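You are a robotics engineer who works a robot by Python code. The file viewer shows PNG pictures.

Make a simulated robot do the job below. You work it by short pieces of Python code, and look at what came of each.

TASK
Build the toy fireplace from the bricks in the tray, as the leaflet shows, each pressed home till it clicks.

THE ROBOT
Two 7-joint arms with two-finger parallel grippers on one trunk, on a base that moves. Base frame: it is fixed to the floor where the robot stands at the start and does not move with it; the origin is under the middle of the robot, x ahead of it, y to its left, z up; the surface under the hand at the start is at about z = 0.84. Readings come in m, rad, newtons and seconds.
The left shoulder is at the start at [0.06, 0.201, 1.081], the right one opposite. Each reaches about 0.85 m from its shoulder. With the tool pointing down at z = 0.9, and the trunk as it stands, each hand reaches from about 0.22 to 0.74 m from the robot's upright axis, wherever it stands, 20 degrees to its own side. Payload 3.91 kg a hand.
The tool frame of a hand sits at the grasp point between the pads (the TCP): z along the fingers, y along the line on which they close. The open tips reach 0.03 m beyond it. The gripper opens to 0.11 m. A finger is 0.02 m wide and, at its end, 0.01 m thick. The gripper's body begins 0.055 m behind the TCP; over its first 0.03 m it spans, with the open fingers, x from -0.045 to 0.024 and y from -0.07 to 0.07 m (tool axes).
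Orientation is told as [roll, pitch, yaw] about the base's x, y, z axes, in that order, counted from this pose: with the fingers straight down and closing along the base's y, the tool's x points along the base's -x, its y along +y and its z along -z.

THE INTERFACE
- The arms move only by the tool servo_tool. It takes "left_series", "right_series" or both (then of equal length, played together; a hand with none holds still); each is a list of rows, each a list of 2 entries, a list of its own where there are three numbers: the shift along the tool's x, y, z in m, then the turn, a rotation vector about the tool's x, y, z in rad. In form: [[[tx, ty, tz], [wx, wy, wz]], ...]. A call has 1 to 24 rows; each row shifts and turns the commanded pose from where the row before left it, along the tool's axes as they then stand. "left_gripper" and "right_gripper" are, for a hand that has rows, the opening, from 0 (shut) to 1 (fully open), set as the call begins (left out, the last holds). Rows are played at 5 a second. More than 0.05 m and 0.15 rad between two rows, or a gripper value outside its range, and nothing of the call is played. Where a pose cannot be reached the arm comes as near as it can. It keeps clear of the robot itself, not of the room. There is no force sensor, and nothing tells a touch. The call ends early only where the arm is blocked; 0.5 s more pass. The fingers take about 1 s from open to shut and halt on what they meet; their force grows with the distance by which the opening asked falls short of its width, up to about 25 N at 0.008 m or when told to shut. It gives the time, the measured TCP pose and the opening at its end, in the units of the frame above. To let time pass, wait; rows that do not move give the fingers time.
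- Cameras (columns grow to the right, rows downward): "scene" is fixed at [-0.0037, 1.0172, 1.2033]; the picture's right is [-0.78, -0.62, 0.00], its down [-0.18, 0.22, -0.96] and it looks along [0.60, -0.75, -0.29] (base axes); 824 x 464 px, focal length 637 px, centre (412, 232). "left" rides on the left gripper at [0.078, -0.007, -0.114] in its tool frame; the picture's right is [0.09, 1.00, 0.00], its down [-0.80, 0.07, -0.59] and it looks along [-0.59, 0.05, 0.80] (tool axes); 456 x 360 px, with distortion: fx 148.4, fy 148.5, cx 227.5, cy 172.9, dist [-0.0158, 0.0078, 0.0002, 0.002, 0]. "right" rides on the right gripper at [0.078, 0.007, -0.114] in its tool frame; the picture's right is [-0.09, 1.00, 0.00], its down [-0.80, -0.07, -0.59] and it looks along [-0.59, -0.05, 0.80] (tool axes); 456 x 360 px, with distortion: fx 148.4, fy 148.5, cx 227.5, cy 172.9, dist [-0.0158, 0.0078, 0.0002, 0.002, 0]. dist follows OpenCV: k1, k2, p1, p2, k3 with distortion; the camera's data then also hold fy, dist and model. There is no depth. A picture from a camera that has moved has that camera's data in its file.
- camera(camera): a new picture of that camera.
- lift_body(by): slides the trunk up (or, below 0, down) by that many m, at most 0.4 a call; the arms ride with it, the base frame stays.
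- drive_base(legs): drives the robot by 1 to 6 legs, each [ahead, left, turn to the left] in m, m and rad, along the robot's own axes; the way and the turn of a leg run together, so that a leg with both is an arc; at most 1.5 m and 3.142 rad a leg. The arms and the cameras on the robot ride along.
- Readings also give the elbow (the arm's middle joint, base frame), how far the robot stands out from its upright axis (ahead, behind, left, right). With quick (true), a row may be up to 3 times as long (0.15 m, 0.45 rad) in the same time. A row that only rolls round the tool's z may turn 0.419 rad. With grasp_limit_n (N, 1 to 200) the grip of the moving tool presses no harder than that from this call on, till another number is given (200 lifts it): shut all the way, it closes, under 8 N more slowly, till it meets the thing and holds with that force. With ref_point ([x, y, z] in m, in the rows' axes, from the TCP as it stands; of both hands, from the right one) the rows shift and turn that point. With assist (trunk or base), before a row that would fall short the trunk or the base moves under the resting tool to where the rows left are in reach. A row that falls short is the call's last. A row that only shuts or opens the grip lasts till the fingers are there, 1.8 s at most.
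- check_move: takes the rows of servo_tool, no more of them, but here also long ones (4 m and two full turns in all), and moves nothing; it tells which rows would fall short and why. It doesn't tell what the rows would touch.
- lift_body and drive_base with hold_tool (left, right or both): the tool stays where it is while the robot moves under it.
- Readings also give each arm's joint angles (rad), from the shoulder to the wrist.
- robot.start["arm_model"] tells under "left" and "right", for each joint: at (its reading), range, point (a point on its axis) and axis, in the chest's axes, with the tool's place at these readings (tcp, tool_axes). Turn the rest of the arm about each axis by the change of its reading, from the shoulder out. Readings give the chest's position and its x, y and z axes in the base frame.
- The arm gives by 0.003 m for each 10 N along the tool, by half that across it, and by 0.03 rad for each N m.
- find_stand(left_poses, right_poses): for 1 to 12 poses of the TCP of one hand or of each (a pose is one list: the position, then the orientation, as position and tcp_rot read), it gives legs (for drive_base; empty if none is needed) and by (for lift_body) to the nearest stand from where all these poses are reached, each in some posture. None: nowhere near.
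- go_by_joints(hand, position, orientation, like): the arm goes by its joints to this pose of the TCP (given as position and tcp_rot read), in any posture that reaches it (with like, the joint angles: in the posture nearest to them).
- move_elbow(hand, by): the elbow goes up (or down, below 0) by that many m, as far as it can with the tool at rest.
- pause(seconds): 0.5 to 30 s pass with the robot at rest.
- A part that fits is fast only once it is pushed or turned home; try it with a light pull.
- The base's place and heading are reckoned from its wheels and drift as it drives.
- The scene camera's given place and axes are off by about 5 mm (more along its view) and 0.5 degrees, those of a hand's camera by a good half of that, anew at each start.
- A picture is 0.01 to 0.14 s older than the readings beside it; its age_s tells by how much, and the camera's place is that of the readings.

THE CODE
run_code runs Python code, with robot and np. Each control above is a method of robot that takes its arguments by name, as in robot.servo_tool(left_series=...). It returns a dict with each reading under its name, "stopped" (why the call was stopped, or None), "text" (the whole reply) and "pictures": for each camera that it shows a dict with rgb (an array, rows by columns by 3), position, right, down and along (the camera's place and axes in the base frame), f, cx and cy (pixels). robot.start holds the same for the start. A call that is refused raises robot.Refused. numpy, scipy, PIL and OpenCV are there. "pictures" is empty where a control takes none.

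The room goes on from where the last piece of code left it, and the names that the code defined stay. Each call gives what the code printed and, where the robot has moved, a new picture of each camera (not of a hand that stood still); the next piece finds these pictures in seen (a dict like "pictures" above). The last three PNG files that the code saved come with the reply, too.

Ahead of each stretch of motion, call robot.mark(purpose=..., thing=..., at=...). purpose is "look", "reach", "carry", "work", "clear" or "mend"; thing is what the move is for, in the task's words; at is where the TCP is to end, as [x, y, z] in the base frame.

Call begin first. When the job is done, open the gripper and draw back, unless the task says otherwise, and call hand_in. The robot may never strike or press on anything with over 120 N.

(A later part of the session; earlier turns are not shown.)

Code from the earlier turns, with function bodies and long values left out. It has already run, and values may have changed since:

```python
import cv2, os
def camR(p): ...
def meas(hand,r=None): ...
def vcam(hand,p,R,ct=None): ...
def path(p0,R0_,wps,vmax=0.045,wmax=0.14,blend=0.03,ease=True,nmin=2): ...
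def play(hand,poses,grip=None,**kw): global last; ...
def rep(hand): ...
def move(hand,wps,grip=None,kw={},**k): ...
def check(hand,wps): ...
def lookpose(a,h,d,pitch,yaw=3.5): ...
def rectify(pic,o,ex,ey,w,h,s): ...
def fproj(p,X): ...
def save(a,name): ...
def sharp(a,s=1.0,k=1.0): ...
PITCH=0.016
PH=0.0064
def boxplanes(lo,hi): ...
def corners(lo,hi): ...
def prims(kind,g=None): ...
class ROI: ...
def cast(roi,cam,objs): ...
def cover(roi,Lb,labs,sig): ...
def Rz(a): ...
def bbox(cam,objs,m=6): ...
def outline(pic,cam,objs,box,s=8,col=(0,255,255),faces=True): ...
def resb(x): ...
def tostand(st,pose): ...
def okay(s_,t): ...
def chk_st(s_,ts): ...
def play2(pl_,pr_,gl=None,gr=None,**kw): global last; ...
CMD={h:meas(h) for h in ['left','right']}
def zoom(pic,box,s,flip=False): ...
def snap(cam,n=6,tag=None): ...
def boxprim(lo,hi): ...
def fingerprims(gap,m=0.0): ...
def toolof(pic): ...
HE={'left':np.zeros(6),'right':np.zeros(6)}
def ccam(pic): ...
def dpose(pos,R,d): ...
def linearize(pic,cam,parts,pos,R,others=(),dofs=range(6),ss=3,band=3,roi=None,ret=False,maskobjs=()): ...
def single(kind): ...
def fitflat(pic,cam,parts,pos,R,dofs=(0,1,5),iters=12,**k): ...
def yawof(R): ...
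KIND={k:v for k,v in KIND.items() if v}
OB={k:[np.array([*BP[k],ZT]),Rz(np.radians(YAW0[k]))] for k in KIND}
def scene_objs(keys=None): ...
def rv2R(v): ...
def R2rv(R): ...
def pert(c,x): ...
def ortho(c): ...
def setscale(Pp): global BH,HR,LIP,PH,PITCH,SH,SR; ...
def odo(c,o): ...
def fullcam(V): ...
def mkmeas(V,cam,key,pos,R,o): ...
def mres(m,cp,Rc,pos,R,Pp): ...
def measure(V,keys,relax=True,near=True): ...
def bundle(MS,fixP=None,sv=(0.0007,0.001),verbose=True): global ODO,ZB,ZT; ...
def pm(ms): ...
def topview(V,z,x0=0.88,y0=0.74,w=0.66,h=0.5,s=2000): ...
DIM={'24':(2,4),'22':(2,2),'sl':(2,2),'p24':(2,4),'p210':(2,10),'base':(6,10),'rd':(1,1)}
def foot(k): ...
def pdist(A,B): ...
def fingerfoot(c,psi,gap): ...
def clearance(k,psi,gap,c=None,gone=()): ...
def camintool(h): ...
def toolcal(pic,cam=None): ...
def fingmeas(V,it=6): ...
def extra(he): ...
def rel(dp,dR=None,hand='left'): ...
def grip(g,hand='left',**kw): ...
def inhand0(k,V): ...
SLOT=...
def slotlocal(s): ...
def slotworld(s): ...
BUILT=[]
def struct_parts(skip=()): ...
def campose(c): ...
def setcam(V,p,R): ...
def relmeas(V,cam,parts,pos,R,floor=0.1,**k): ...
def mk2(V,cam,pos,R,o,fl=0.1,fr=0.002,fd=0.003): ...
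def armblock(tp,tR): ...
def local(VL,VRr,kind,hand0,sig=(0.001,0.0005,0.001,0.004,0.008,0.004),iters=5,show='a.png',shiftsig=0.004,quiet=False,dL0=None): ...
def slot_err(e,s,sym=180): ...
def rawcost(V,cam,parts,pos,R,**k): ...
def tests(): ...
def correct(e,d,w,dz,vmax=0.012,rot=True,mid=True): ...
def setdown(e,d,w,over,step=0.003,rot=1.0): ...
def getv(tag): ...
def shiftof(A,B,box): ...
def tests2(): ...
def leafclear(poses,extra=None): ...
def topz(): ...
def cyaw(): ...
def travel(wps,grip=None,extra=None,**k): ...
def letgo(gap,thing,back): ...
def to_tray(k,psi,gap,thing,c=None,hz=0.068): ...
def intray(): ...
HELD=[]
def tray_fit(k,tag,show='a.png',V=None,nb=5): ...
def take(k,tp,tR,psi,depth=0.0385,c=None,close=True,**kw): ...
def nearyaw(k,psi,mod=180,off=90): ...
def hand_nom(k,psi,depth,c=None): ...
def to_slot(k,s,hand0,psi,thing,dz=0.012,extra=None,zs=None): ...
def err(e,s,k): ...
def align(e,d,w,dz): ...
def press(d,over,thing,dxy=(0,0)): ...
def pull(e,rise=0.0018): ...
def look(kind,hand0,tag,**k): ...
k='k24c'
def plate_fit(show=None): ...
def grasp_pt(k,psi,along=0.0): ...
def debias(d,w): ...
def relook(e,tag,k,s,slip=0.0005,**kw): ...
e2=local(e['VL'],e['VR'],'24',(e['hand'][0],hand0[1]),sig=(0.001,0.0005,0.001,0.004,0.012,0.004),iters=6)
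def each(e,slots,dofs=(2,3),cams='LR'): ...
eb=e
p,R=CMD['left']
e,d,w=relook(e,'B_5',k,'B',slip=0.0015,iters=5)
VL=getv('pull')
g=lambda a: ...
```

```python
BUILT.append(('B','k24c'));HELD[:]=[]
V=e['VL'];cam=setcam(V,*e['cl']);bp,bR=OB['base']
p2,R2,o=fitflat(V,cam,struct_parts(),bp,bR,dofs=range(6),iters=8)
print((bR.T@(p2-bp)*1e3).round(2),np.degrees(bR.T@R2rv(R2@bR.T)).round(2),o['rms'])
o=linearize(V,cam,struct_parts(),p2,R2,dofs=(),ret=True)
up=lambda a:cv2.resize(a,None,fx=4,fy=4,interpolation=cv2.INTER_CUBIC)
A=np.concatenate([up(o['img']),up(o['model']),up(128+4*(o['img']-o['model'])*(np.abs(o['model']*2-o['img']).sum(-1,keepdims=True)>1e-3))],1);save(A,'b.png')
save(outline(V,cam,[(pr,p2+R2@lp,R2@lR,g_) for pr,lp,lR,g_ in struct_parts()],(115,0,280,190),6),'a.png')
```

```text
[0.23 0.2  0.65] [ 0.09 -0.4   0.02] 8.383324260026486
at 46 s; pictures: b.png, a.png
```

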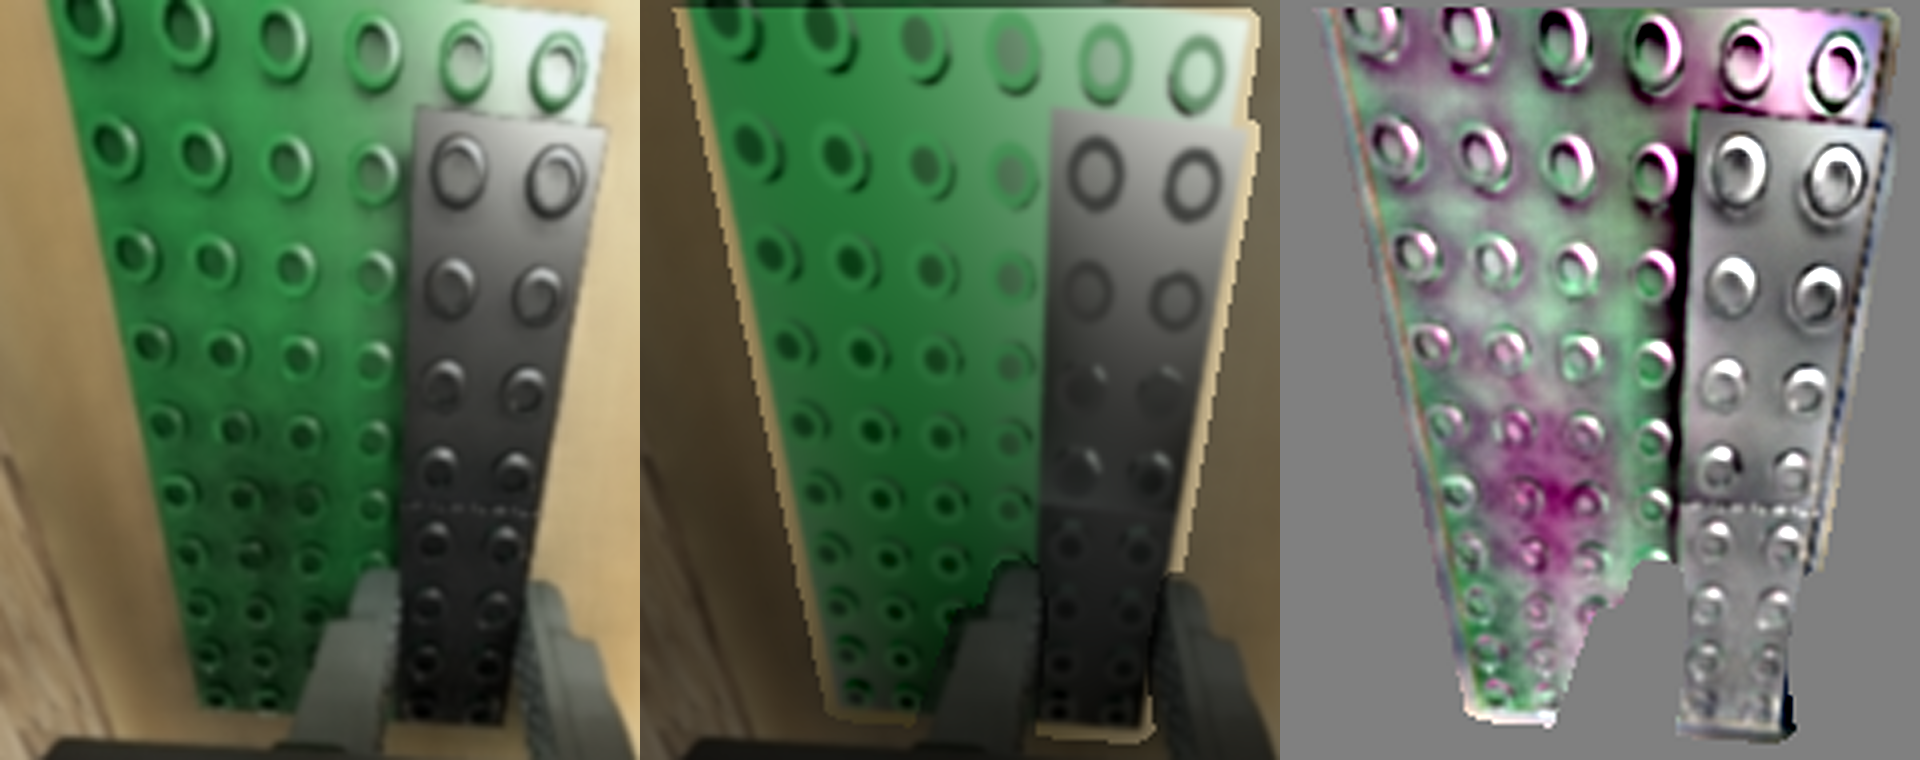

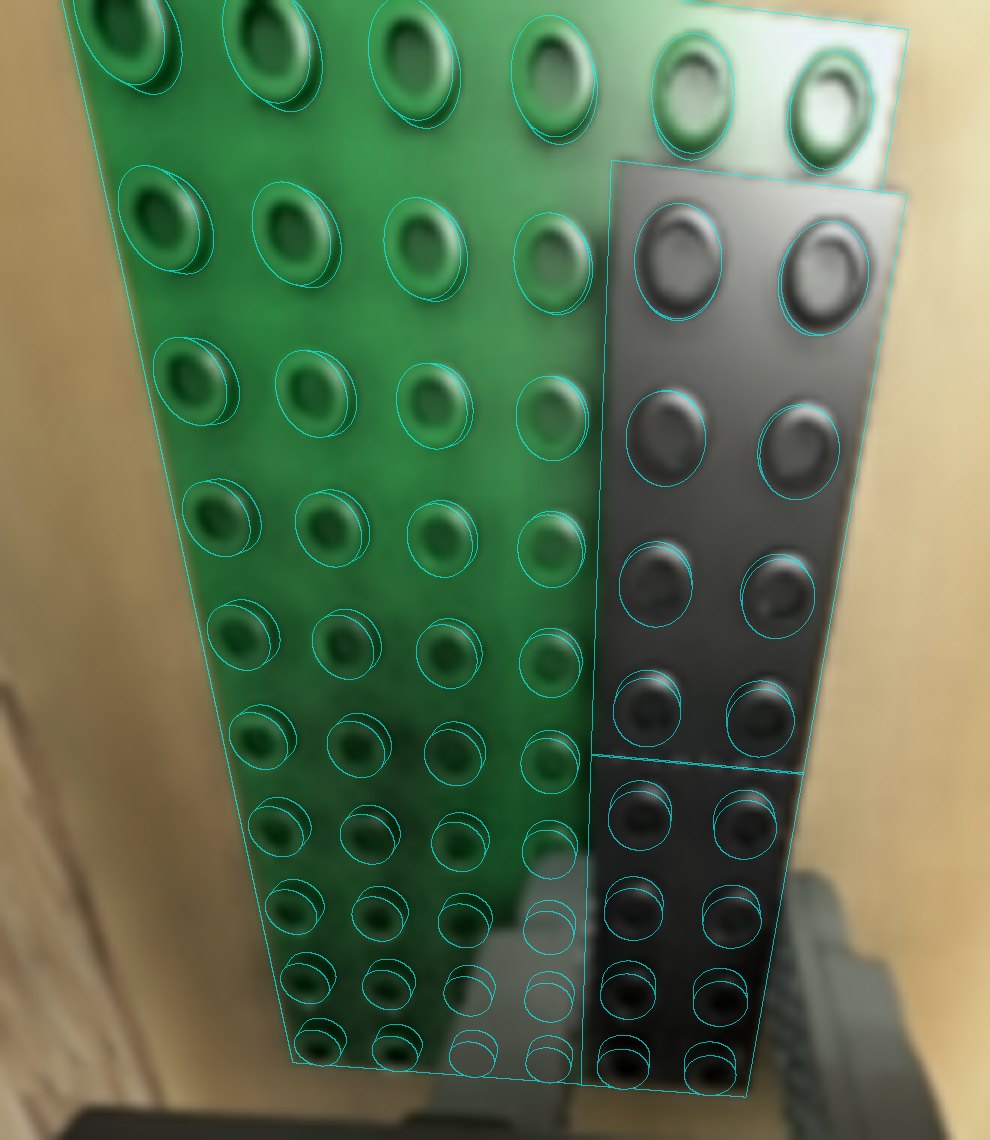

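```python
BH=0.0192
src6=r'''
ASB={}   # as-built (dx,dy,dyaw) in the plate's frame
def nomlocal(s):
    a,b_,n,m,y=SLOT[s];return np.array([a*PITCH,b_*PITCH,PH+n*BH+m*PH]),Rz(np.radians(y))
def cells(s,kind,top=False):
    nx,ny=DIM[kind];lp,lR=nomlocal(s)
    return np.array([lp+lR@[(i-(nx-1)/2)*PITCH,(j-(ny-1)/2)*PITCH,0] for i in range(nx) for j in range(ny) if not(top and kind=='sl' and i==0)])
SK={'O':'sl','S1':'sl','S2':'sl','P1':'22','P2':'22','P3':'22','P4':'22','MP':'p210','G':'p24','Y1':'rd','Y2':'rd'}
def supportoff(s):
    C=cells(s,SK.get(s,'24'));lp,_=nomlocal(s);A=[];b=[]
    for s2,k2 in BUILT:
        if s2==s: continue
        l2,_=nomlocal(s2);o=ASB.get(s2,np.zeros(3))
        if abs(l2[2]+(PH if KIND[k2][0]=='p' else BH)-lp[2])>1e-3: continue
        for c in cells(s2,KIND[k2],True):
            if np.min(np.linalg.norm((C-c)[:,:2],axis=1))<1e-3:
                r=c-l2;q=c-lp;A+=[[1,0,-q[1]],[0,1,q[0]]];b+=[o[0]-o[2]*r[1],o[1]+o[2]*r[0]]
    if not A: return np.zeros(3)
    A=np.array(A+[[0,0,0.002]]);return np.linalg.lstsq(A,np.array(b+[0]),rcond=None)[0]
def slotlocal(s):
    lp,lR=nomlocal(s);o=ASB[s] if s in ASB else supportoff(s)
    return lp+[o[0],o[1],0],Rz(o[2])@lR
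def record(s,k,d,w,f=0.75):
    dl=OB['base'][1].T@d;ASB[s]=supportoff(s)+f*np.array([dl[0],dl[1],w[2]]);BUILT.append((s,k));HELD[:]=[];print(' as built',s,(ASB[s]*1e3).round(2))
'''
open('fit6.py','w').write(src6);exec(src6)
ASB.update(A=np.array([0.00015,0,0.003]),B=np.array([0.00075,-0.0001,0.009]));BIAS=np.zeros(3);YB=0.002
print(supportoff('C')*1e3)
letgo(0.043,'black 2x4 brick',0.0025)
TOFF=np.array([-0.0007,-0.0033,-0.002])
k='k24a';psi=nearyaw(k,-90);to_tray(k,psi,0.043,'black 2x4 brick',c=grasp_pt(k,psi))
V,tp,tR=tray_fit(k,'k24a_h');plate_fit('b.png');
```

```text
[ 0.4026 -0.05   10.6426]
left at [ 0.5669 -0.2219  0.8805] rpy [  0.11  -0.17 -86.86] err mm [-1.4 -1.4 -0. ] rot err [-0.17 -0.12  0.31] gap 0.0425 q [-0.05  1.06  0.1   1.13 -0.52  1.05 -0.24]
 rows 19 leaflet clearance 0.06
left at [0.4738 0.4687 0.9157] rpy [ -0.11   0.06 -89.44] err mm [ 0.4 -1.9  1.2] rot err [0.06 0.12 0.11] gap 0.0425 q [ 0.88  0.15 -0.94  2.16  0.36  0.58 -2.73]
 dv [-3.   1.8  1.1 -2.5 -1.4  1.9] k24a moved [-0.   0.2  4.2] [('k24a', 0), ('s2', 2), ('s1', 1), ('r22d', 1), ('r24b', 2), ('y2', 1)] true-cmd [-1.5 -2.7 -0.5]
 part in tool [ 1.6  0.4 69.5] yaw 0.7 tool [ -0.1    0.06 -89.37]
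 plate [ 0.5309 -0.1919  0.8396] 2.85 moved [1.7 3.5 0. ] 6.8
at 51 s; pictures: scene, left, a.png, b.png
```

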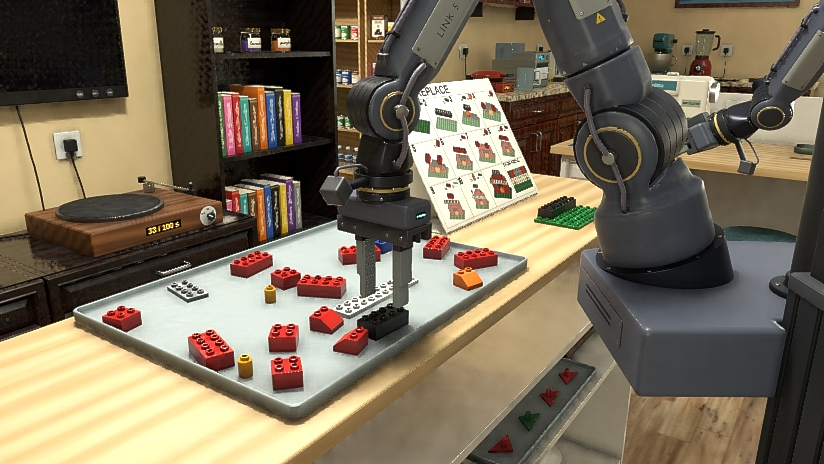

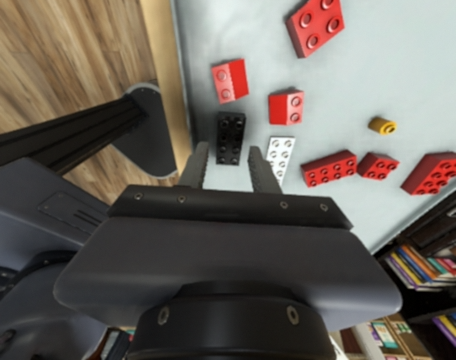

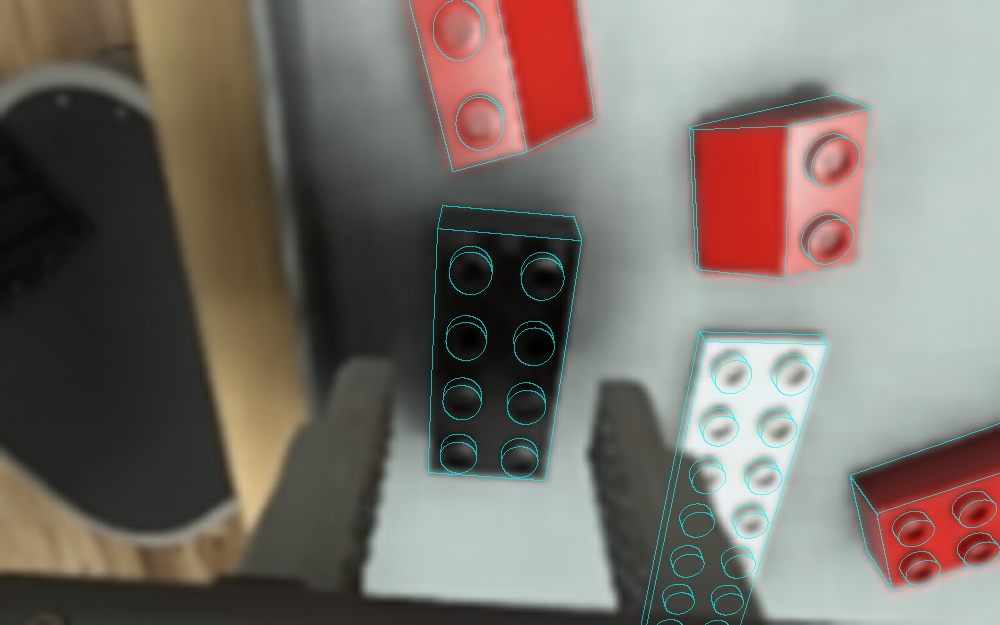

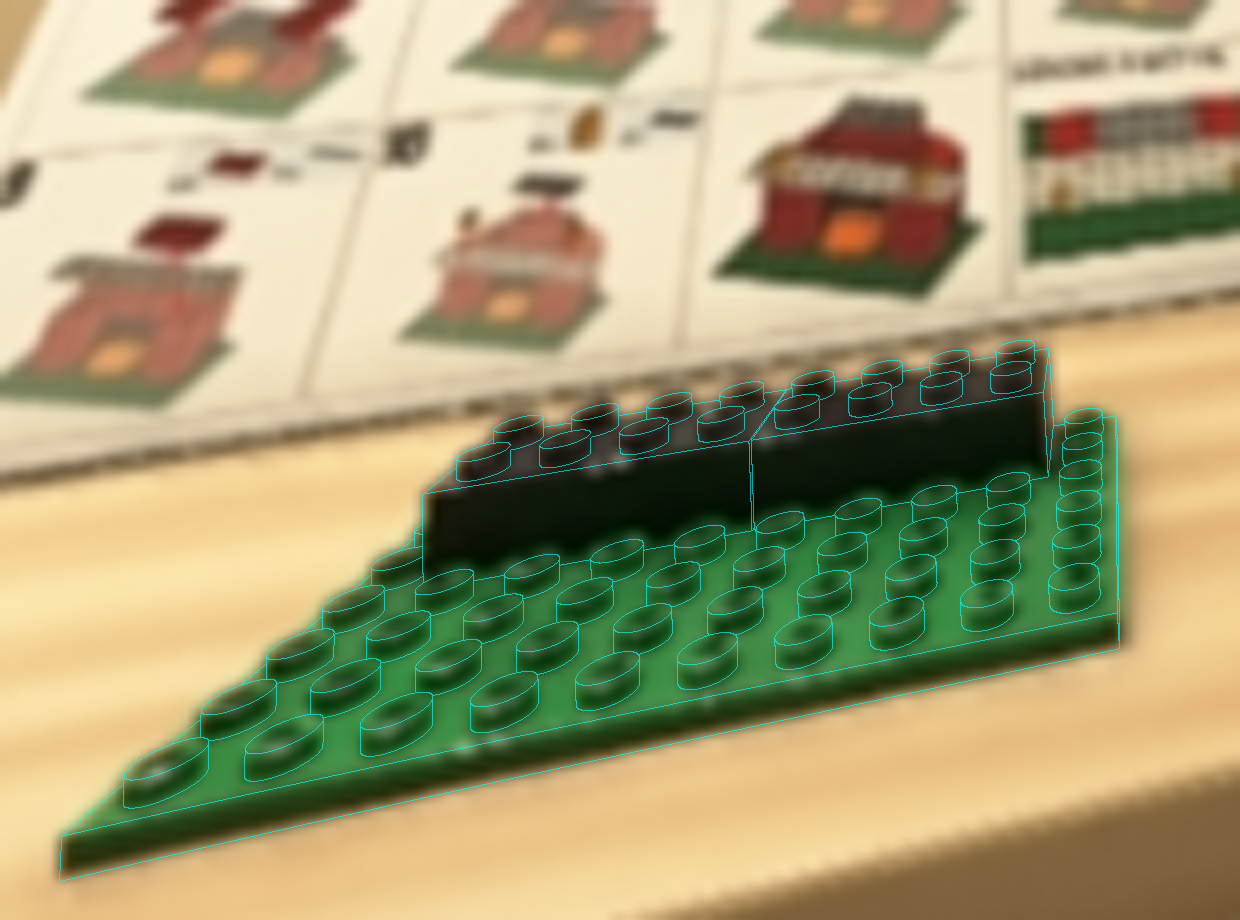

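```python
ref=getv('B_2R')
for t_ in ['park','A_hR','A_2R','B_hR','B_5R','pullR','plate']:
    V_=getv(t_);print(t_,'leaflet R',shiftof(ref,V_,(238,110,262,145)),'leaflet L',shiftof(ref,V_,(370,95,405,130)),'far',shiftof(ref,V_,(20,20,80,100)),'plate FL',shiftof(ref,V_,(368,36,396,56)),'FR',shiftof(ref,V_,(250,62,275,80)),((V_['position']-ref['position'])*1e3).round(1),(R2rv(camR(V_)@camR(ref).T)*1e3).round(1))
```

```text
park leaflet R [-0.2   0.01] leaflet L [-0.1  0.1] far [ 0.09 -0.06] plate FL [-3.4   1.15] FR [-2.39  1.57] [ 0.9  1.1 -0.3] [-0.1 -0.6  0.2]
A_hR leaflet R [-0.09 -0.03] leaflet L [-0.09 -0.01] far [ 0.06 -0.05] plate FL [-3.54  1.  ] FR [-2.21  1.31] [ 0.7  1.6 -0.7] [-1.  -0.3  0.2]
A_2R leaflet R [-0.03  0.02] leaflet L [-0.03  0.02] far [ 0.03 -0.01] plate FL [-3.37  1.06] FR [-2.    1.54] [ 0.8  1.4 -0.9] [-0.9 -0.1  0.3]
B_hR leaflet R [-0.04 -0.04] leaflet L [-0.02 -0.03] far [ 0.04 -0.03] plate FL [-0.18  0.08] FR [-0.18  0.01] [-0.1  0.   0. ] [-0.   0.  -0.1]
B_5R leaflet R [-0.26 -0.1 ] leaflet L [-0.51 -0.03] far [ 0.06 -0.21] plate FL [-1.03  0.24] FR [-0.36 -0.06] [-0.5  0.9 -0.9] [-0.6 -1.9 -1. ]
pullR leaflet R [-0.03 -0.22] leaflet L [ 0.07 -0.26] far [ 0.19 -0.15] plate FL [1.17 0.61] FR [0.68 0.16] [0.1 1.2 0.7] [-0.6 -1.1  0.8]
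plate leaflet R [-0.23  0.03] leaflet L [-0.16  0.12] far [-0.02 -0.08] plate FL [-0.12  0.29] FR [-0.34  0.33] [ 0.8  2.6 -0.7] [0.6 0.7 0.1]
at 51 s; pictures: none, as the robot has not moved
```

```python
RC=campose(pert(pert(getv('B_2R'),HE['right']),np.array([-3.5,-0.9,-2.5,-8.4,2.2,3.0])*1e-3))
s_=open('fit4.py').read()
s_=s_.replace("cR0=pert(VRr,HE['right']) if VRr is not None else None","cR0=setcam(VRr,*RC) if VRr is not None else None;tp0=VL['cmd'].copy()")
s_=s_.replace("EST={'dL':np.zeros(6),'dR':np.zeros(6)}\n","").replace("BUILT=[]   # (slot, key)\n","").replace("x=np.r_[EST['dL'] if dL0 is None else dL0,EST['dR'],np.zeros(9)]","x=np.r_[EST['dL'][:3] if dL0 is None else dL0,0,0,0,EST['dR'],np.zeros(9)]")
open('fit4.py','w').write(s_);exec(s_);EST=dict(dL=np.array([-0.0044,-0.006,-0.0022,0,0,0]),dR=np.zeros(6))
s_=open('fit2.py').read().replace("    VIEWS.append(pic);return pic","    pic['cmd']=CMD['left'][0].copy();pic['cmdR']=CMD['left'][1].copy()\n    VIEWS.append(pic);return pic");open('fit2.py','w').write(s_);exec(s_)
def plate_fit(show=None):
    V=ortho(snap('right',6,'plate'));cam=setcam(V,*RC);bp,bR=OB['base']
    p2,R2,o=fitflat(V,cam,struct_parts(),bp,bR,iters=6);print(' plate',p2,round(yawof(R2),2),'moved',((p2-bp)*1e3).round(1),round(o['rms'],1));OB['base']=[p2,R2]
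    if show: save(outline(V,cam,[(pr,p2+R2@lp,R2@lR,g) for pr,lp,lR,g in struct_parts()],(245,35,400,150),8)[::-1,::-1],show)
    return V,cam
plate_fit();POFF=np.array([-0.0043,-0.006,-0.002])
psi=nearyaw(k,psi);c=grasp_pt(k,psi);take(k,tp,tR,psi,c=c,depth=0.0395)
hand0=hand_nom(k,psi,0.039,c)
to_slot(k,'C',hand0,-90+np.degrees(supportoff('C')[2])*0.5,'black 2x4 brick',dz=0.011)
e=look(KIND[k],hand0,'C_h');d,w=debias(*err(e,'C',k))
```

```text
plate [ 0.5298 -0.1948  0.8396] 2.86 moved [-1. -3.  0.] 6.8
left at [0.4724 0.4684 0.8864] rpy [ -0.11   0.06 -89.44] err mm [-1.8 -1.9  1.4] rot err [0.06 0.12 0.05] gap 0.0425 q [ 1.05  0.25 -0.78  2.17  0.52  0.5  -2.88]
left at [0.4721 0.4682 0.886 ] rpy [  0.06  -0.23 -89.38] err mm [-2.1 -2.1  1. ] rot err [-0.23 -0.06  0.1 ] gap 0.0306 q [ 1.06  0.25 -0.77  2.17  0.53  0.51 -2.89]
 rows 18 leaflet clearance 0.066
left at [ 0.5673 -0.1909  0.9162] rpy [  0.11   0.11 -86.57] err mm [ 0.6 -1.7 -0.9] rot err [ 0.12 -0.11  0.26] gap 0.0306 q [-0.04  0.92  0.1   1.26 -0.5   1.05 -0.24]
Traceback (most recent call last):
  File "code52", line 17, in <module>
    e=look(KIND[k],hand0,'C_h');d,w=debias(*err(e,'C',k))
TypeError: setcam() takes 3 positional arguments but 4 were given
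at 57 s; pictures: scene, left
```

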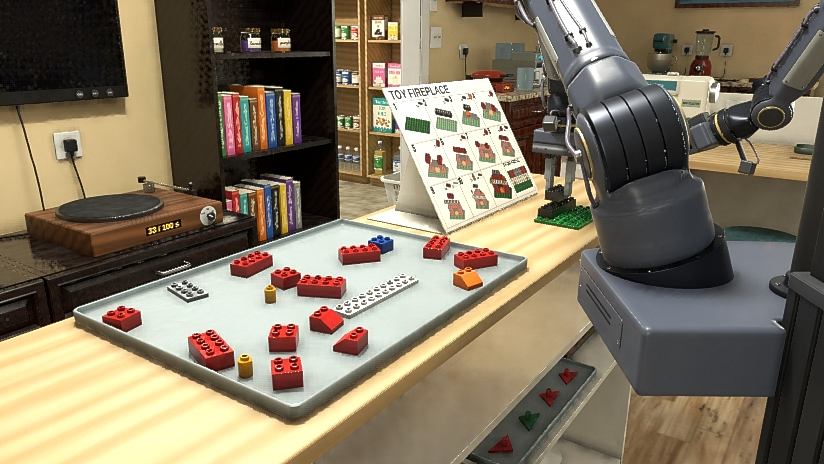

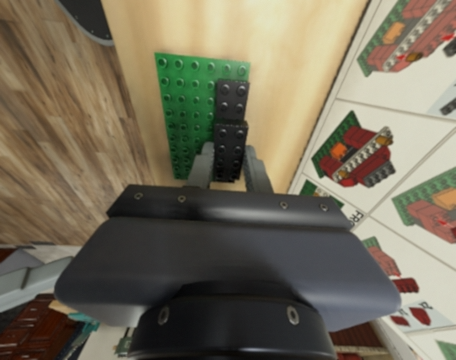

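```python
RCAM=RC
s_=open('fit4.py').read().replace("cR0=setcam(VRr,*RC)","cR0=setcam(VRr,*RCAM)");open('fit4.py','w').write(s_);exec(s_)
def look(kind,hand0,tag,**k):
    VL=ortho(snap('left',6,tag));VRr=ortho(snap('right',6,tag+'R'))
    e=local(VL,VRr,kind,hand0,**k);p,R=meas('left');print(' true-reading',((e['tp']-p)*1e3).round(1),'true-cmd',((e['tp']-CMD['left'][0])*1e3).round(1),'in hand',(e['hand'][0]*1e3).round(1) if kind else '')
    e.update(VL=VL,VR=VRr,kind=kind);return e
def relook(e,tag,k,s,slip=0.0005,**kw):
    t,Rh=e['hand'];kw.setdefault('iters',4)
    dL0=(e['tp']+meas('left')[0]-meas('left',e['VL']['read'])[0])-CMD['left'][0]
    e=look(KIND[k],(t,hand0[1]),tag,sig=(0.0005,0.0004,slip,0.004,0.012,0.004),dL0=dL0,**kw);d,w=err(e,s,k);return (e,*debias(d,w))
e=look(KIND[k],hand0,'C_h',dL0=POFF);d,w=debias(*err(e,'C',k))
```

```text
dL [-3.7 -6.5 -1.8 -1.9  2.   0.7] dR [ 0.  -0.1 -0.   0.4 -0.  -0.7] dHand [ 0.3  0.  -0.7  1.   9.7 -1.3] plate [-0.6 -0.   0.7] step 0.09 [('Ls', 1.0, 6.3), ('Lh', 1.6, 3.8), ('Rs', 0.8, 5.4), ('Rh', 1.0, 7.5)]
 true-reading [-4.2 -4.9 -0.9] true-cmd [-3.7 -6.5 -1.8] in hand [ 2.3 -0.5 38.3]
 part - slot C: mm [ 1.23 -0.2  11.83] deg [0.72 0.02 0.09]
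at 57 s; pictures: a.png
```

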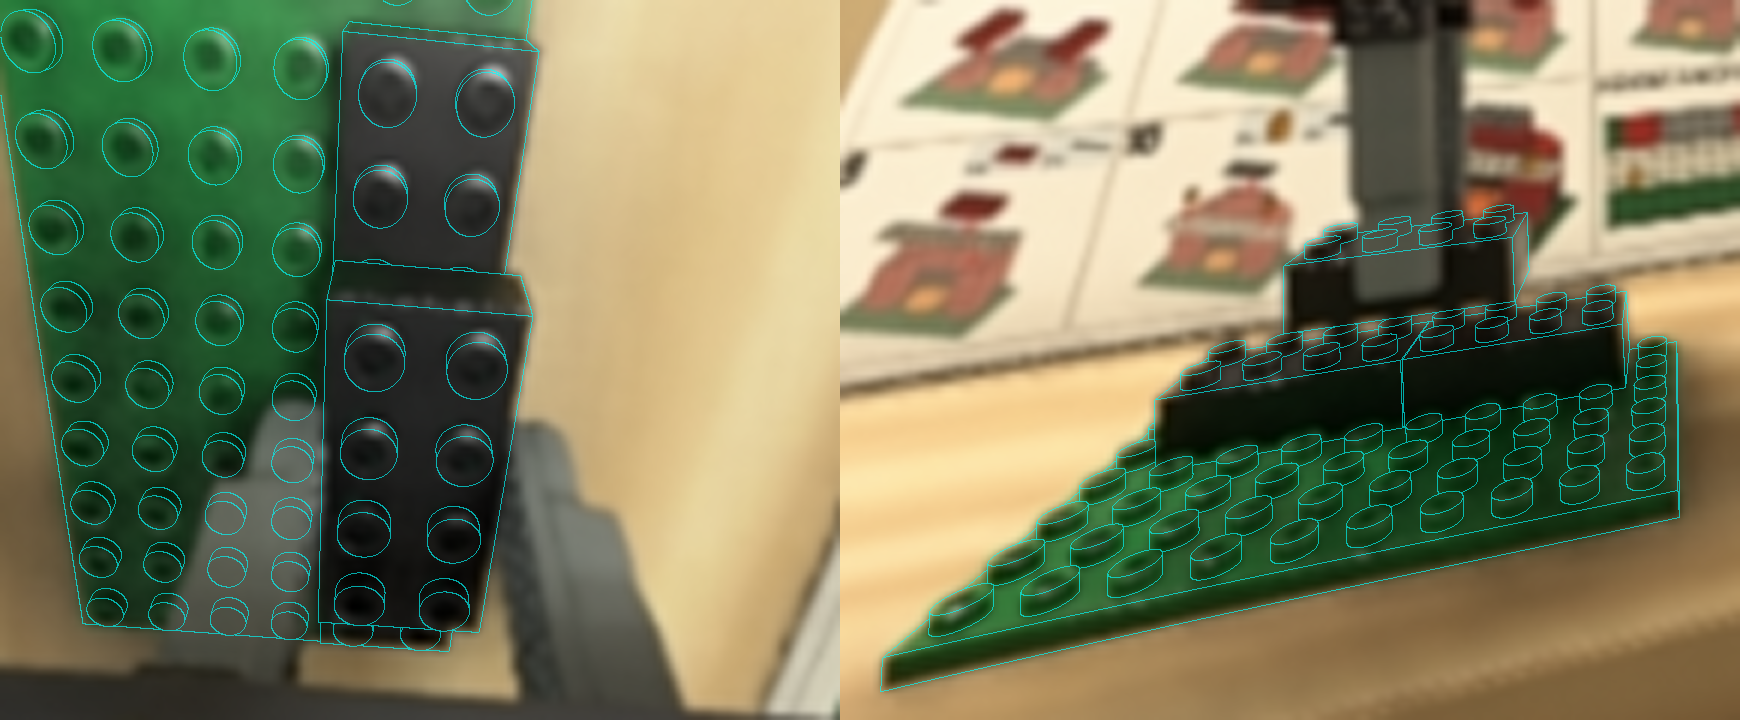

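```python
align(e,d+[0.0002,0,0],w,0.0062)
e,d,w=relook(e,'C_2',k,'C',show=None)
if np.hypot(*d[:2])<0.0006:
    press(d,0.0125,'black 2x4 brick',dxy=-0.6*d[:2])
    e,d,w=relook(e,'C_3',k,'C',slip=0.0015)
```

```text
left at [ 0.565  -0.1911  0.9111] rpy [  0.11   0.11 -86.57] err mm [-0.3 -2.  -0.4] rot err [ 0.12 -0.11  0.26] gap 0.0306 q [-0.04  0.93  0.1   1.27 -0.5   1.04 -0.24]
 dL [-4.1 -6.9 -2.3 -0.9  3.7  0.5] dR [-0.  -0.1 -0.   0.2 -0.  -1.1] dHand [ 0.   0.1 -0.1 -1.1  5.9 -1.8] plate [-0.2 -0.1  2. ] step 0.11 [('Ls', 1.7, 6.5), ('Lh', 1.9, 3.8), ('Rs', 1.6, 5.6), ('Rh', 1.4, 6.0)]
 true-reading [-3.8 -4.9 -1.9] true-cmd [-4.1 -6.9 -2.3] in hand [ 2.3 -0.4 38.3]
 part - slot C: mm [-0.48 -0.28  5.78] deg [0.51 0.05 0.06]
left at [ 0.5657 -0.1914  0.9063] rpy [  0.34   0.06 -86.46] err mm [ 0.1 -2.5 13.1] rot err [ 0.08 -0.34  0.37] gap 0.0308 q [-0.04  0.94  0.09  1.27 -0.51  1.03 -0.24]
 dL [-4.3 -7.3 11.7 -0.9  6.5  0.4] dR [ 0.  -0.2 -0.   0.7  0.  -0.9] dHand [ 0.3 -0.  -1.5 -0.6 -0.8 -2. ] plate [ 0.4 -0.5 -2.5] step 0.2 [('Ls', 7.1, 6.5), ('Lh', 0.3, 3.8), ('Rs', 0.5, 5.7), ('Rh', 1.9, 5.5)]
 true-reading [-4.5 -4.8 -1.4] true-cmd [-4.3 -7.3 11.7] in hand [ 2.6 -0.4 36.8]
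 part - slot C: mm [-0.86  0.29  2.99] deg [0.02 0.07 0.14]
at 60 s; pictures: scene, left, a.png
```

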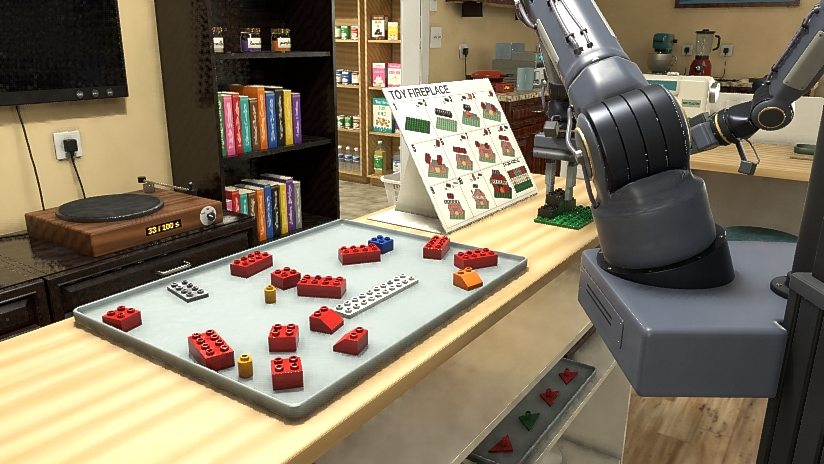

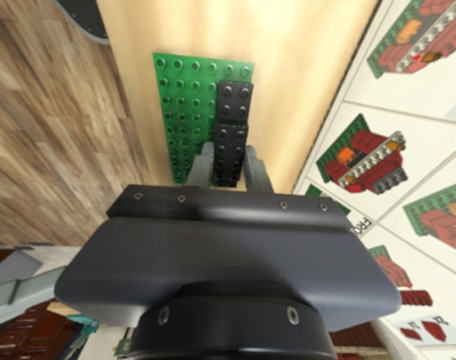

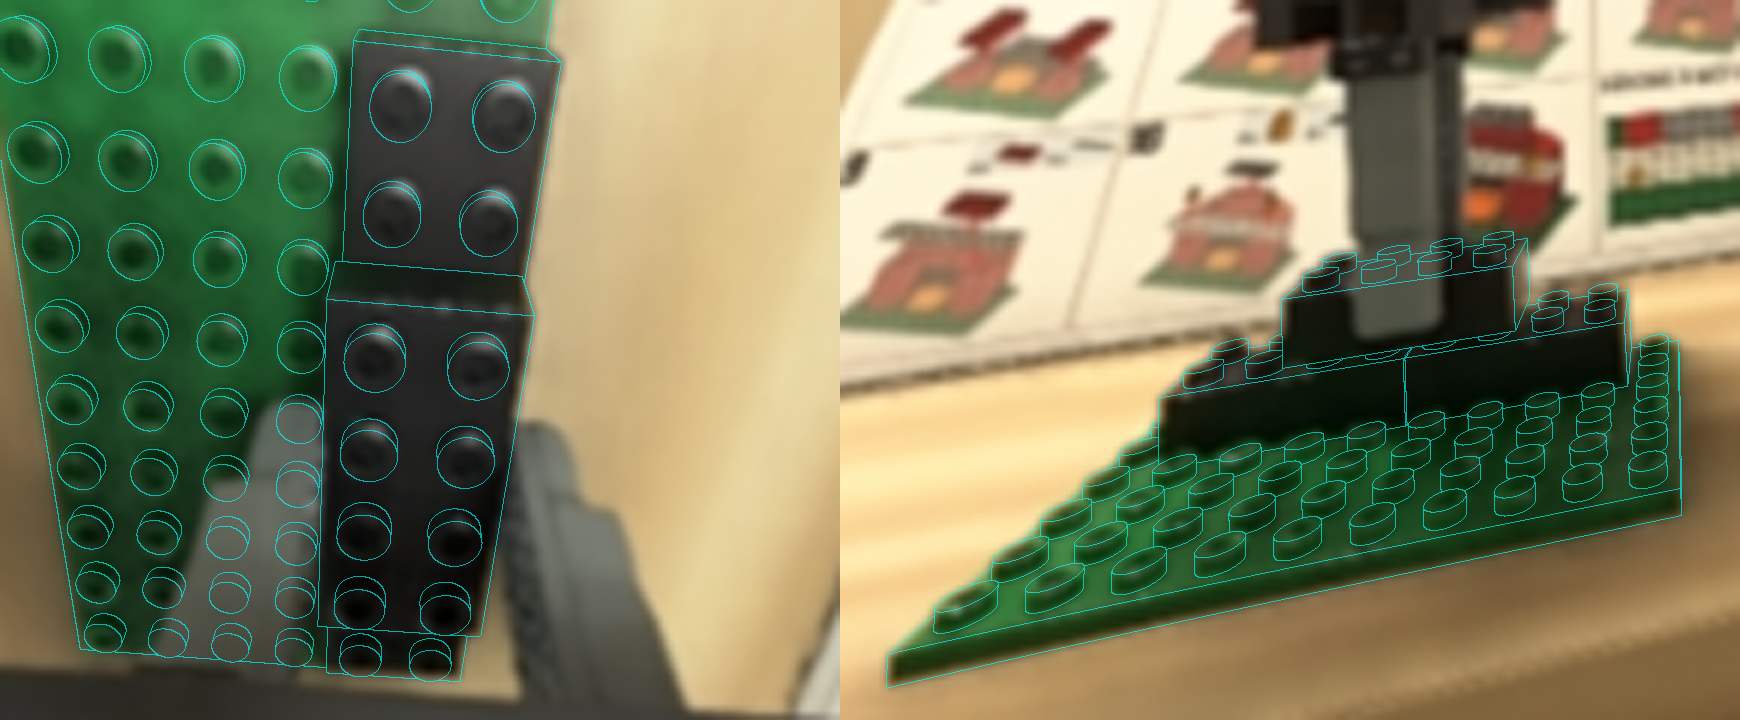

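```python
e2=local(e['VL'],e['VR'],'24',(e['hand'][0],hand0[1]),sig=(0.001,0.0005,0.001,0.004,0.012,0.004),iters=4,show=None);d,w=debias(*err(e2,'C',k));e.update(e2)
robot.mark(purpose='mend',thing='black 2x4 brick',at=(slotworld('C')[0]+[0,0,0.037]).tolist())
p,R=CMD['left'];up=meas('left')[0][2]-p[2]+0.0006
play('left',[(p+[0,0,up*0.5],R),(p+[0,0,up],R),(p+[0.001,0,up],R)]);rep('left')
e,d,w=relook(e,'C_4',k,'C')
```

```text
dL [-4.3 -7.4 11.6 -0.2  4.7  0.3] dR [-0.  -0.2 -0.   0.5 -0.  -0.8] dHand [ 0.2 -0.  -0.4 -0.7  2.5 -2.5] plate [ 0.2  0.  -0.5] step 0.1 [('Ls', 2.9, 6.2), ('Lh', 1.5, 3.8), ('Rs', 0.5, 5.7), ('Rh', 1.8, 5.4)]
 part - slot C: mm [-1.    0.43  3.28] deg [ 0.24 -0.04  0.19]
left at [ 0.5661 -0.1911  0.9061] rpy [  0.17   0.17 -86.57] err mm [-0.5 -2.2 -0.8] rot err [ 0.18 -0.16  0.26] gap 0.0304 q [-0.04  0.94  0.09  1.27 -0.5   1.03 -0.24]
 dL [-5.5 -7.3 -2.  -1.7  4.2  0.5] dR [-0.  -0.1  0.   0.7 -0.2 -0.7] dHand [-0.   0.1 -0.1 -2.7 -5.2 -2.4] plate [-0.3  0.3  0.1] step 0.1 [('Ls', 2.5, 6.2), ('Lh', 1.9, 3.9), ('Rs', 1.0, 5.5), ('Rh', 3.3, 5.7)]
 true-reading [-5.  -5.1 -1.2] true-cmd [-5.5 -7.3 -2. ] in hand [ 2.8 -0.3 36.3]
 part - slot C: mm [-0.8  0.3  3.5] deg [-0.11 -0.04  0.15]
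at 61 s; pictures: scene, a.png
```

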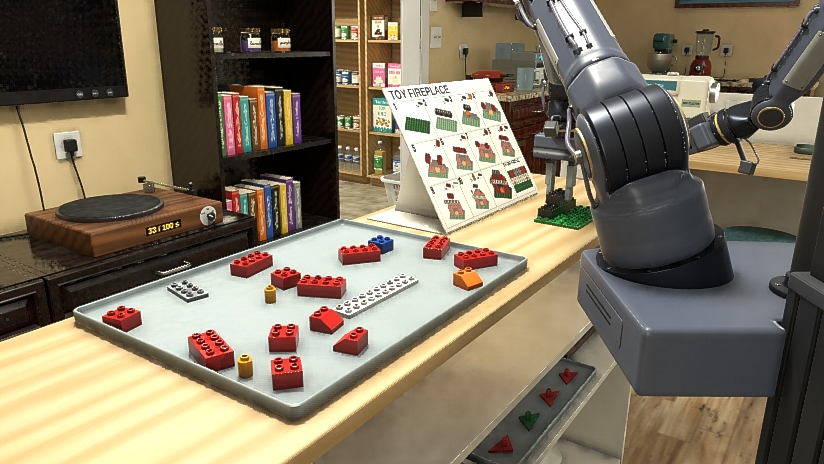

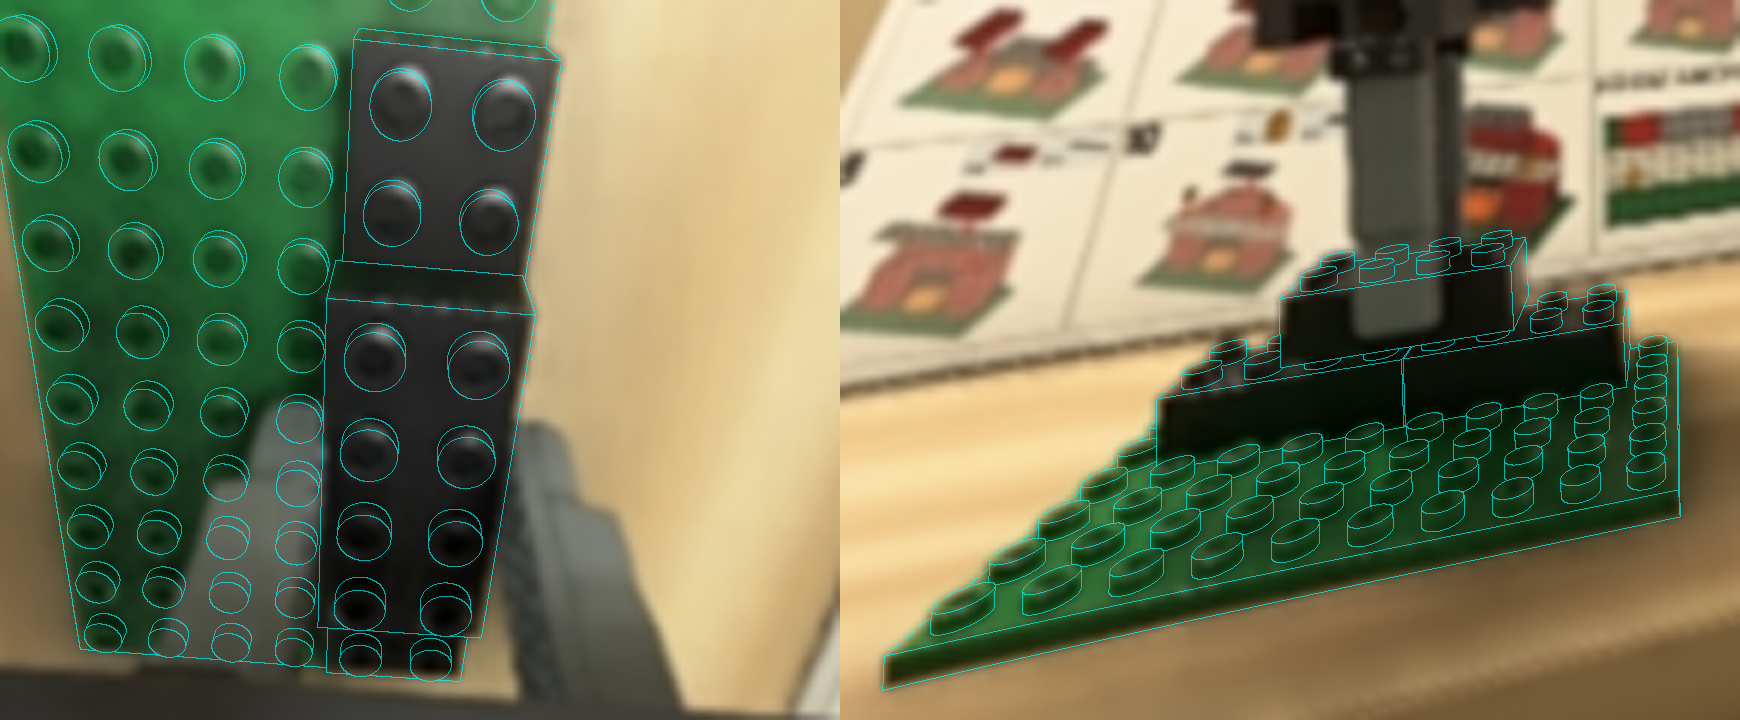

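```python
p,R=CMD['left']
play('left',[(p+[0.0012,-0.0003,0],R)]);rep('left')
e,d,w=relook(e,'C_5',k,'C',show=None)
```

```text
left at [ 0.5671 -0.1917  0.9069] rpy [  0.17   0.17 -86.57] err mm [-0.7 -2.5  0. ] rot err [ 0.18 -0.16  0.26] gap 0.0304 q [-0.04  0.94  0.09  1.27 -0.5   1.03 -0.24]
 dL [-5.5 -7.6 -1.4 -2.7  4.4  0.9] dR [ 0.  -0.1  0.   0.4 -0.1 -0.8] dHand [ 0.  -0.1 -0.1 -1.5 -3.2 -1.6] plate [-0.5 -0.5  2. ] step 0.04 [('Ls', 3.0, 6.3), ('Lh', 0.9, 4.0), ('Rs', 1.0, 5.5), ('Rh', 2.6, 5.3)]
 true-reading [-4.8 -5.1 -1.4] true-cmd [-5.5 -7.6 -1.4] in hand [ 2.8 -0.4 36.2]
 part - slot C: mm [0.77 0.03 4.18] deg [-0.06  0.08  0.11]
at 61 s; pictures: scene
```

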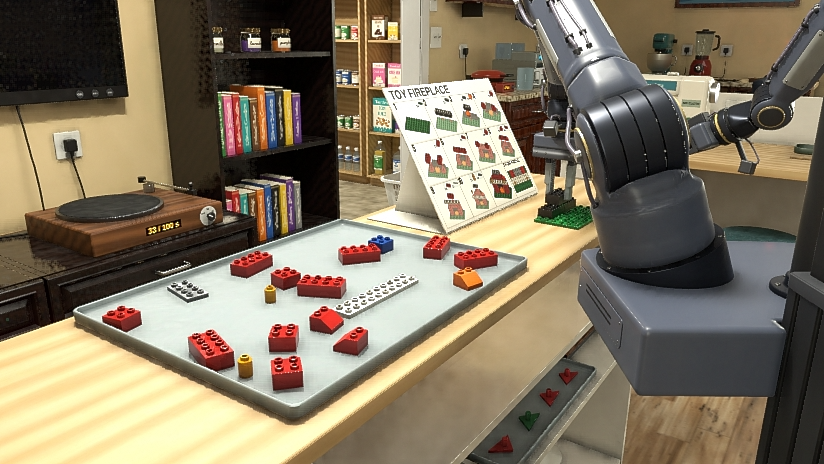

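```python
p,R=CMD['left'];robot.mark(purpose='work',thing='black 2x4 brick',at=(slotworld('C')[0]+[0,0,0.036]).tolist())
play('left',[(p+[-0.0005,0,-z],R) for z in (0.0005,0.002,0.004)]);rep('left')
e,d,w=relook(e,'C_6',k,'C',show=None)
```

```text
left at [ 0.5661 -0.1907  0.9061] rpy [  0.17   0.17 -86.57] err mm [-1.2 -1.5  3.2] rot err [ 0.18 -0.16  0.26] gap 0.0304 q [-0.04  0.94  0.09  1.27 -0.5   1.03 -0.24]
 dL [-5.2 -7.5  1.3 -2.   6.1  0.1] dR [ 0.  -0.1 -0.1  0.7  0.2 -0.6] dHand [-0.  -0.  -0.1 -0.6 -8.4 -1.5] plate [0.2 0.  0.7] step 0.17 [('Ls', 4.8, 6.4), ('Lh', 1.1, 3.9), ('Rs', 0.8, 5.9), ('Rh', 4.2, 5.1)]
 true-reading [-4.1 -6.  -1.9] true-cmd [-5.2 -7.5  1.3] in hand [ 2.8 -0.4 36.1]
 part - slot C: mm [0.33 0.04 2.99] deg [-0.33  0.11 -0.09]
at 62 s; pictures: scene
```

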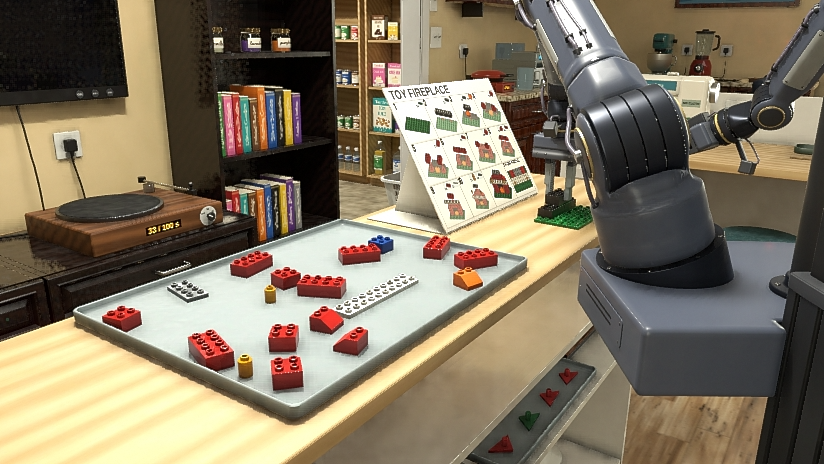

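```python
p,R=CMD['left']
play('left',[(p+[0,0,-z],R) for z in (0.003,0.006,0.009,0.012)]);rep('left')
e,d,w=relook(e,'C_7',k,'C',slip=0.0015)
```

```text
left at [ 0.5667 -0.192   0.903 ] rpy [  0.23   0.06 -86.57] err mm [-0.6 -2.8 12.1] rot err [ 0.07 -0.23  0.26] gap 0.0304 q [-0.04  0.95  0.09  1.26 -0.5   1.02 -0.24]
 dL [-4.8 -8.5  9.5 -0.7  5.3 -0.1] dR [ 0.  -0.1 -0.   0.4  0.1 -0.7] dHand [ 0.1 -0.  -0.2 -1.3 -6.5 -0.7] plate [ 0.5 -0.6  0.3] step 0.14 [('Ls', 4.0, 6.3), ('Lh', 0.2, 3.7), ('Rs', 0.4, 5.4), ('Rh', 1.2, 4.1)]
 true-reading [-4.2 -5.7 -2.6] true-cmd [-4.8 -8.5  9.5] in hand [ 2.9 -0.4 35.9]
 part - slot C: mm [ 0.32 -0.28 -0.65] deg [-0.22  0.01 -0.19]
at 63 s; pictures: scene, left, a.png
```

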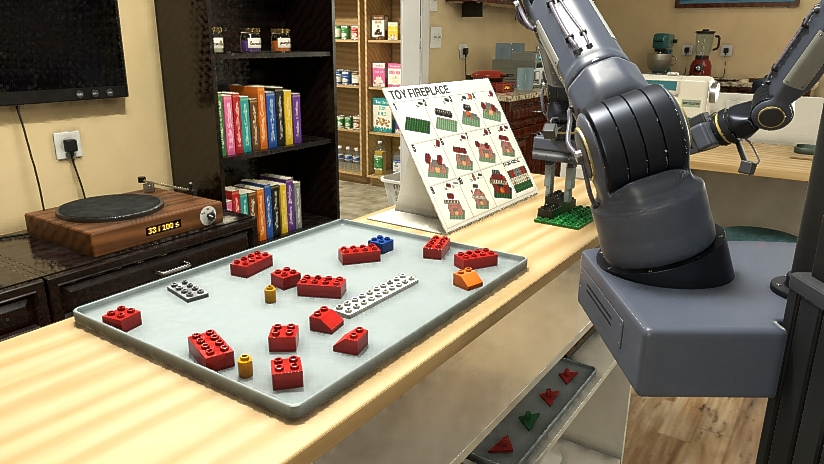

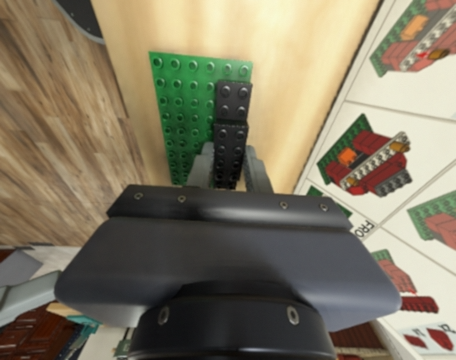

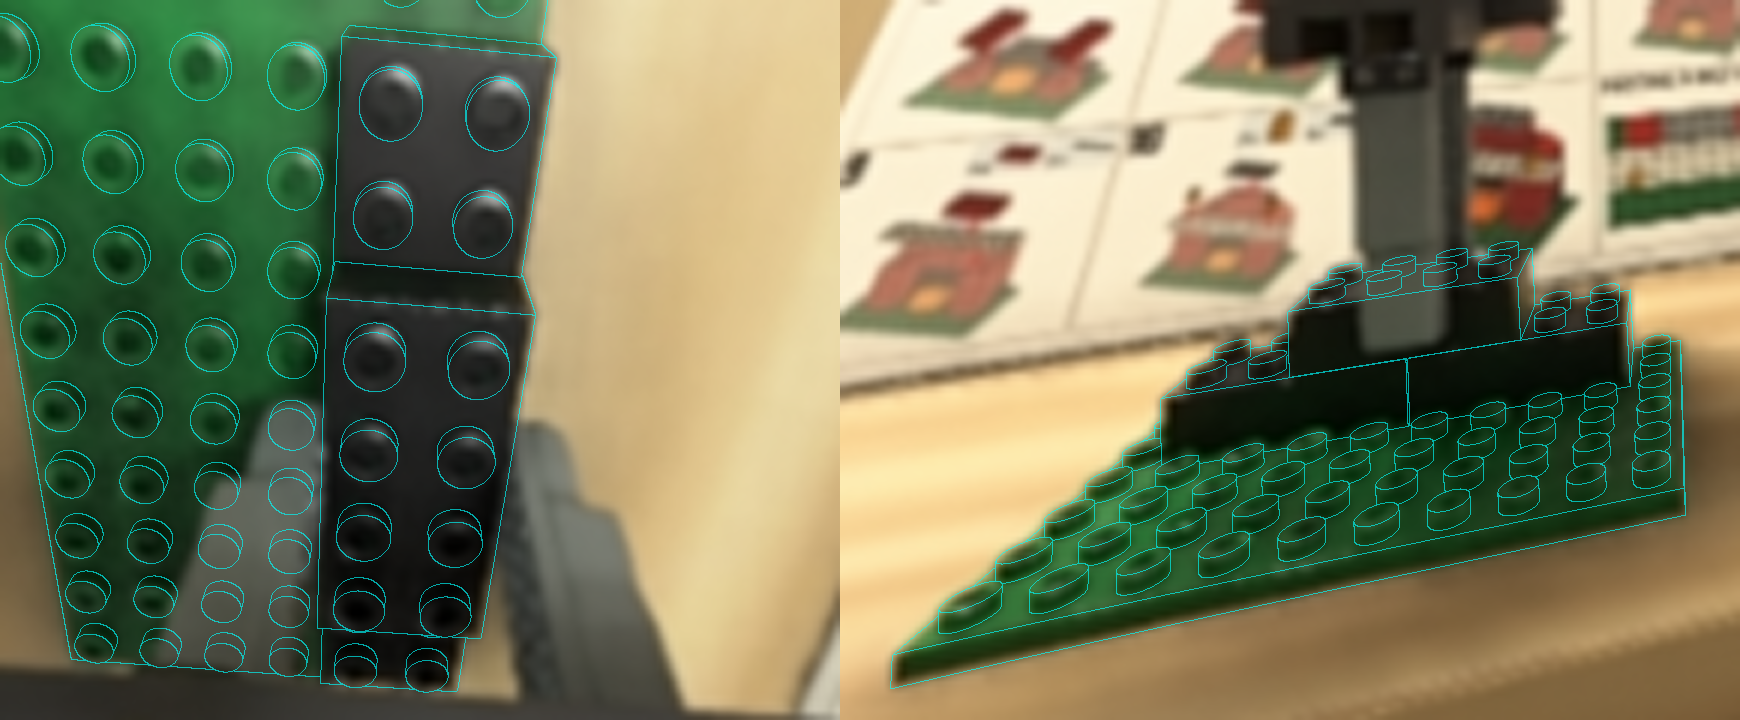

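```python
def finish(e,d,w,s,k,thing,gap,rise=0.0015):
    rz,pz,mv=pull(e,rise)
    if mv>0.0007: raise RuntimeError('the part came free?')
    record(s,k,d,w);letgo(gap,thing,max(min(rz,0.003),0.0015))
BH=0.0190
finish(e,d,w,'C',k,'black 2x4 brick',0.043)
k='or';psi=nearyaw(k,0,off=0);print(psi);to_tray(k,psi,0.043,'orange slope',c=grasp_pt(k,psi))
V,tp,tR=tray_fit(k,'or_h');plate_fit('b.png');
```

```text
left at [ 0.5666 -0.1931  0.9045] rpy [  0.17   0.17 -86.57] err mm [-0.7 -3.9  0. ] rot err [ 0.18 -0.16  0.26] gap 0.0305 q [-0.02  0.94  0.12  1.26 -0.53  1.04 -0.22]
 PULL: hand rose 1.5 mm; plate rose 1.9 mm (right cam); plate moved against hand [ 0.   -0.02 -0.12]
 as built C [ 0.64 -0.26  6.59]
left at [ 0.5678 -0.1904  0.9031] rpy [  0.17   0.29 -86.57] err mm [ 0.5 -1.2  0.1] rot err [ 0.3  -0.16  0.26] gap 0.0428 q [-0.02  0.95  0.12  1.26 -0.53  1.04 -0.22]
-10.731612315747878
 rows 14 leaflet clearance 0.07
left at [0.4744 0.2801 0.9142] rpy [ -0.06  -0.06 -10.71] err mm [-1.5 -1.7 -0.3] rot err [-0.07 -0.05  0.02] gap 0.0428 q [ 0.46 -0.05 -0.55  2.48 -0.5   0.45  0.12]
 dv [-0.5 -1.1  0.4 -3.7  0.3  0.4] or moved [ 0.2 -0.2  7.1] [('or', 2), ('r24a', 5), ('s1', 4)] true-cmd [-1.7 -3.2 -1.3]
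 part in tool [ 0.8 -0.6 68.7] yaw -10.3 tool [  0.07  -0.1  -10.49]
 plate [ 0.5312 -0.1949  0.8396] 3.23 moved [1.6 1.3 0. ] 6.7
at 68 s; pictures: scene, left, a.png, b.png
```

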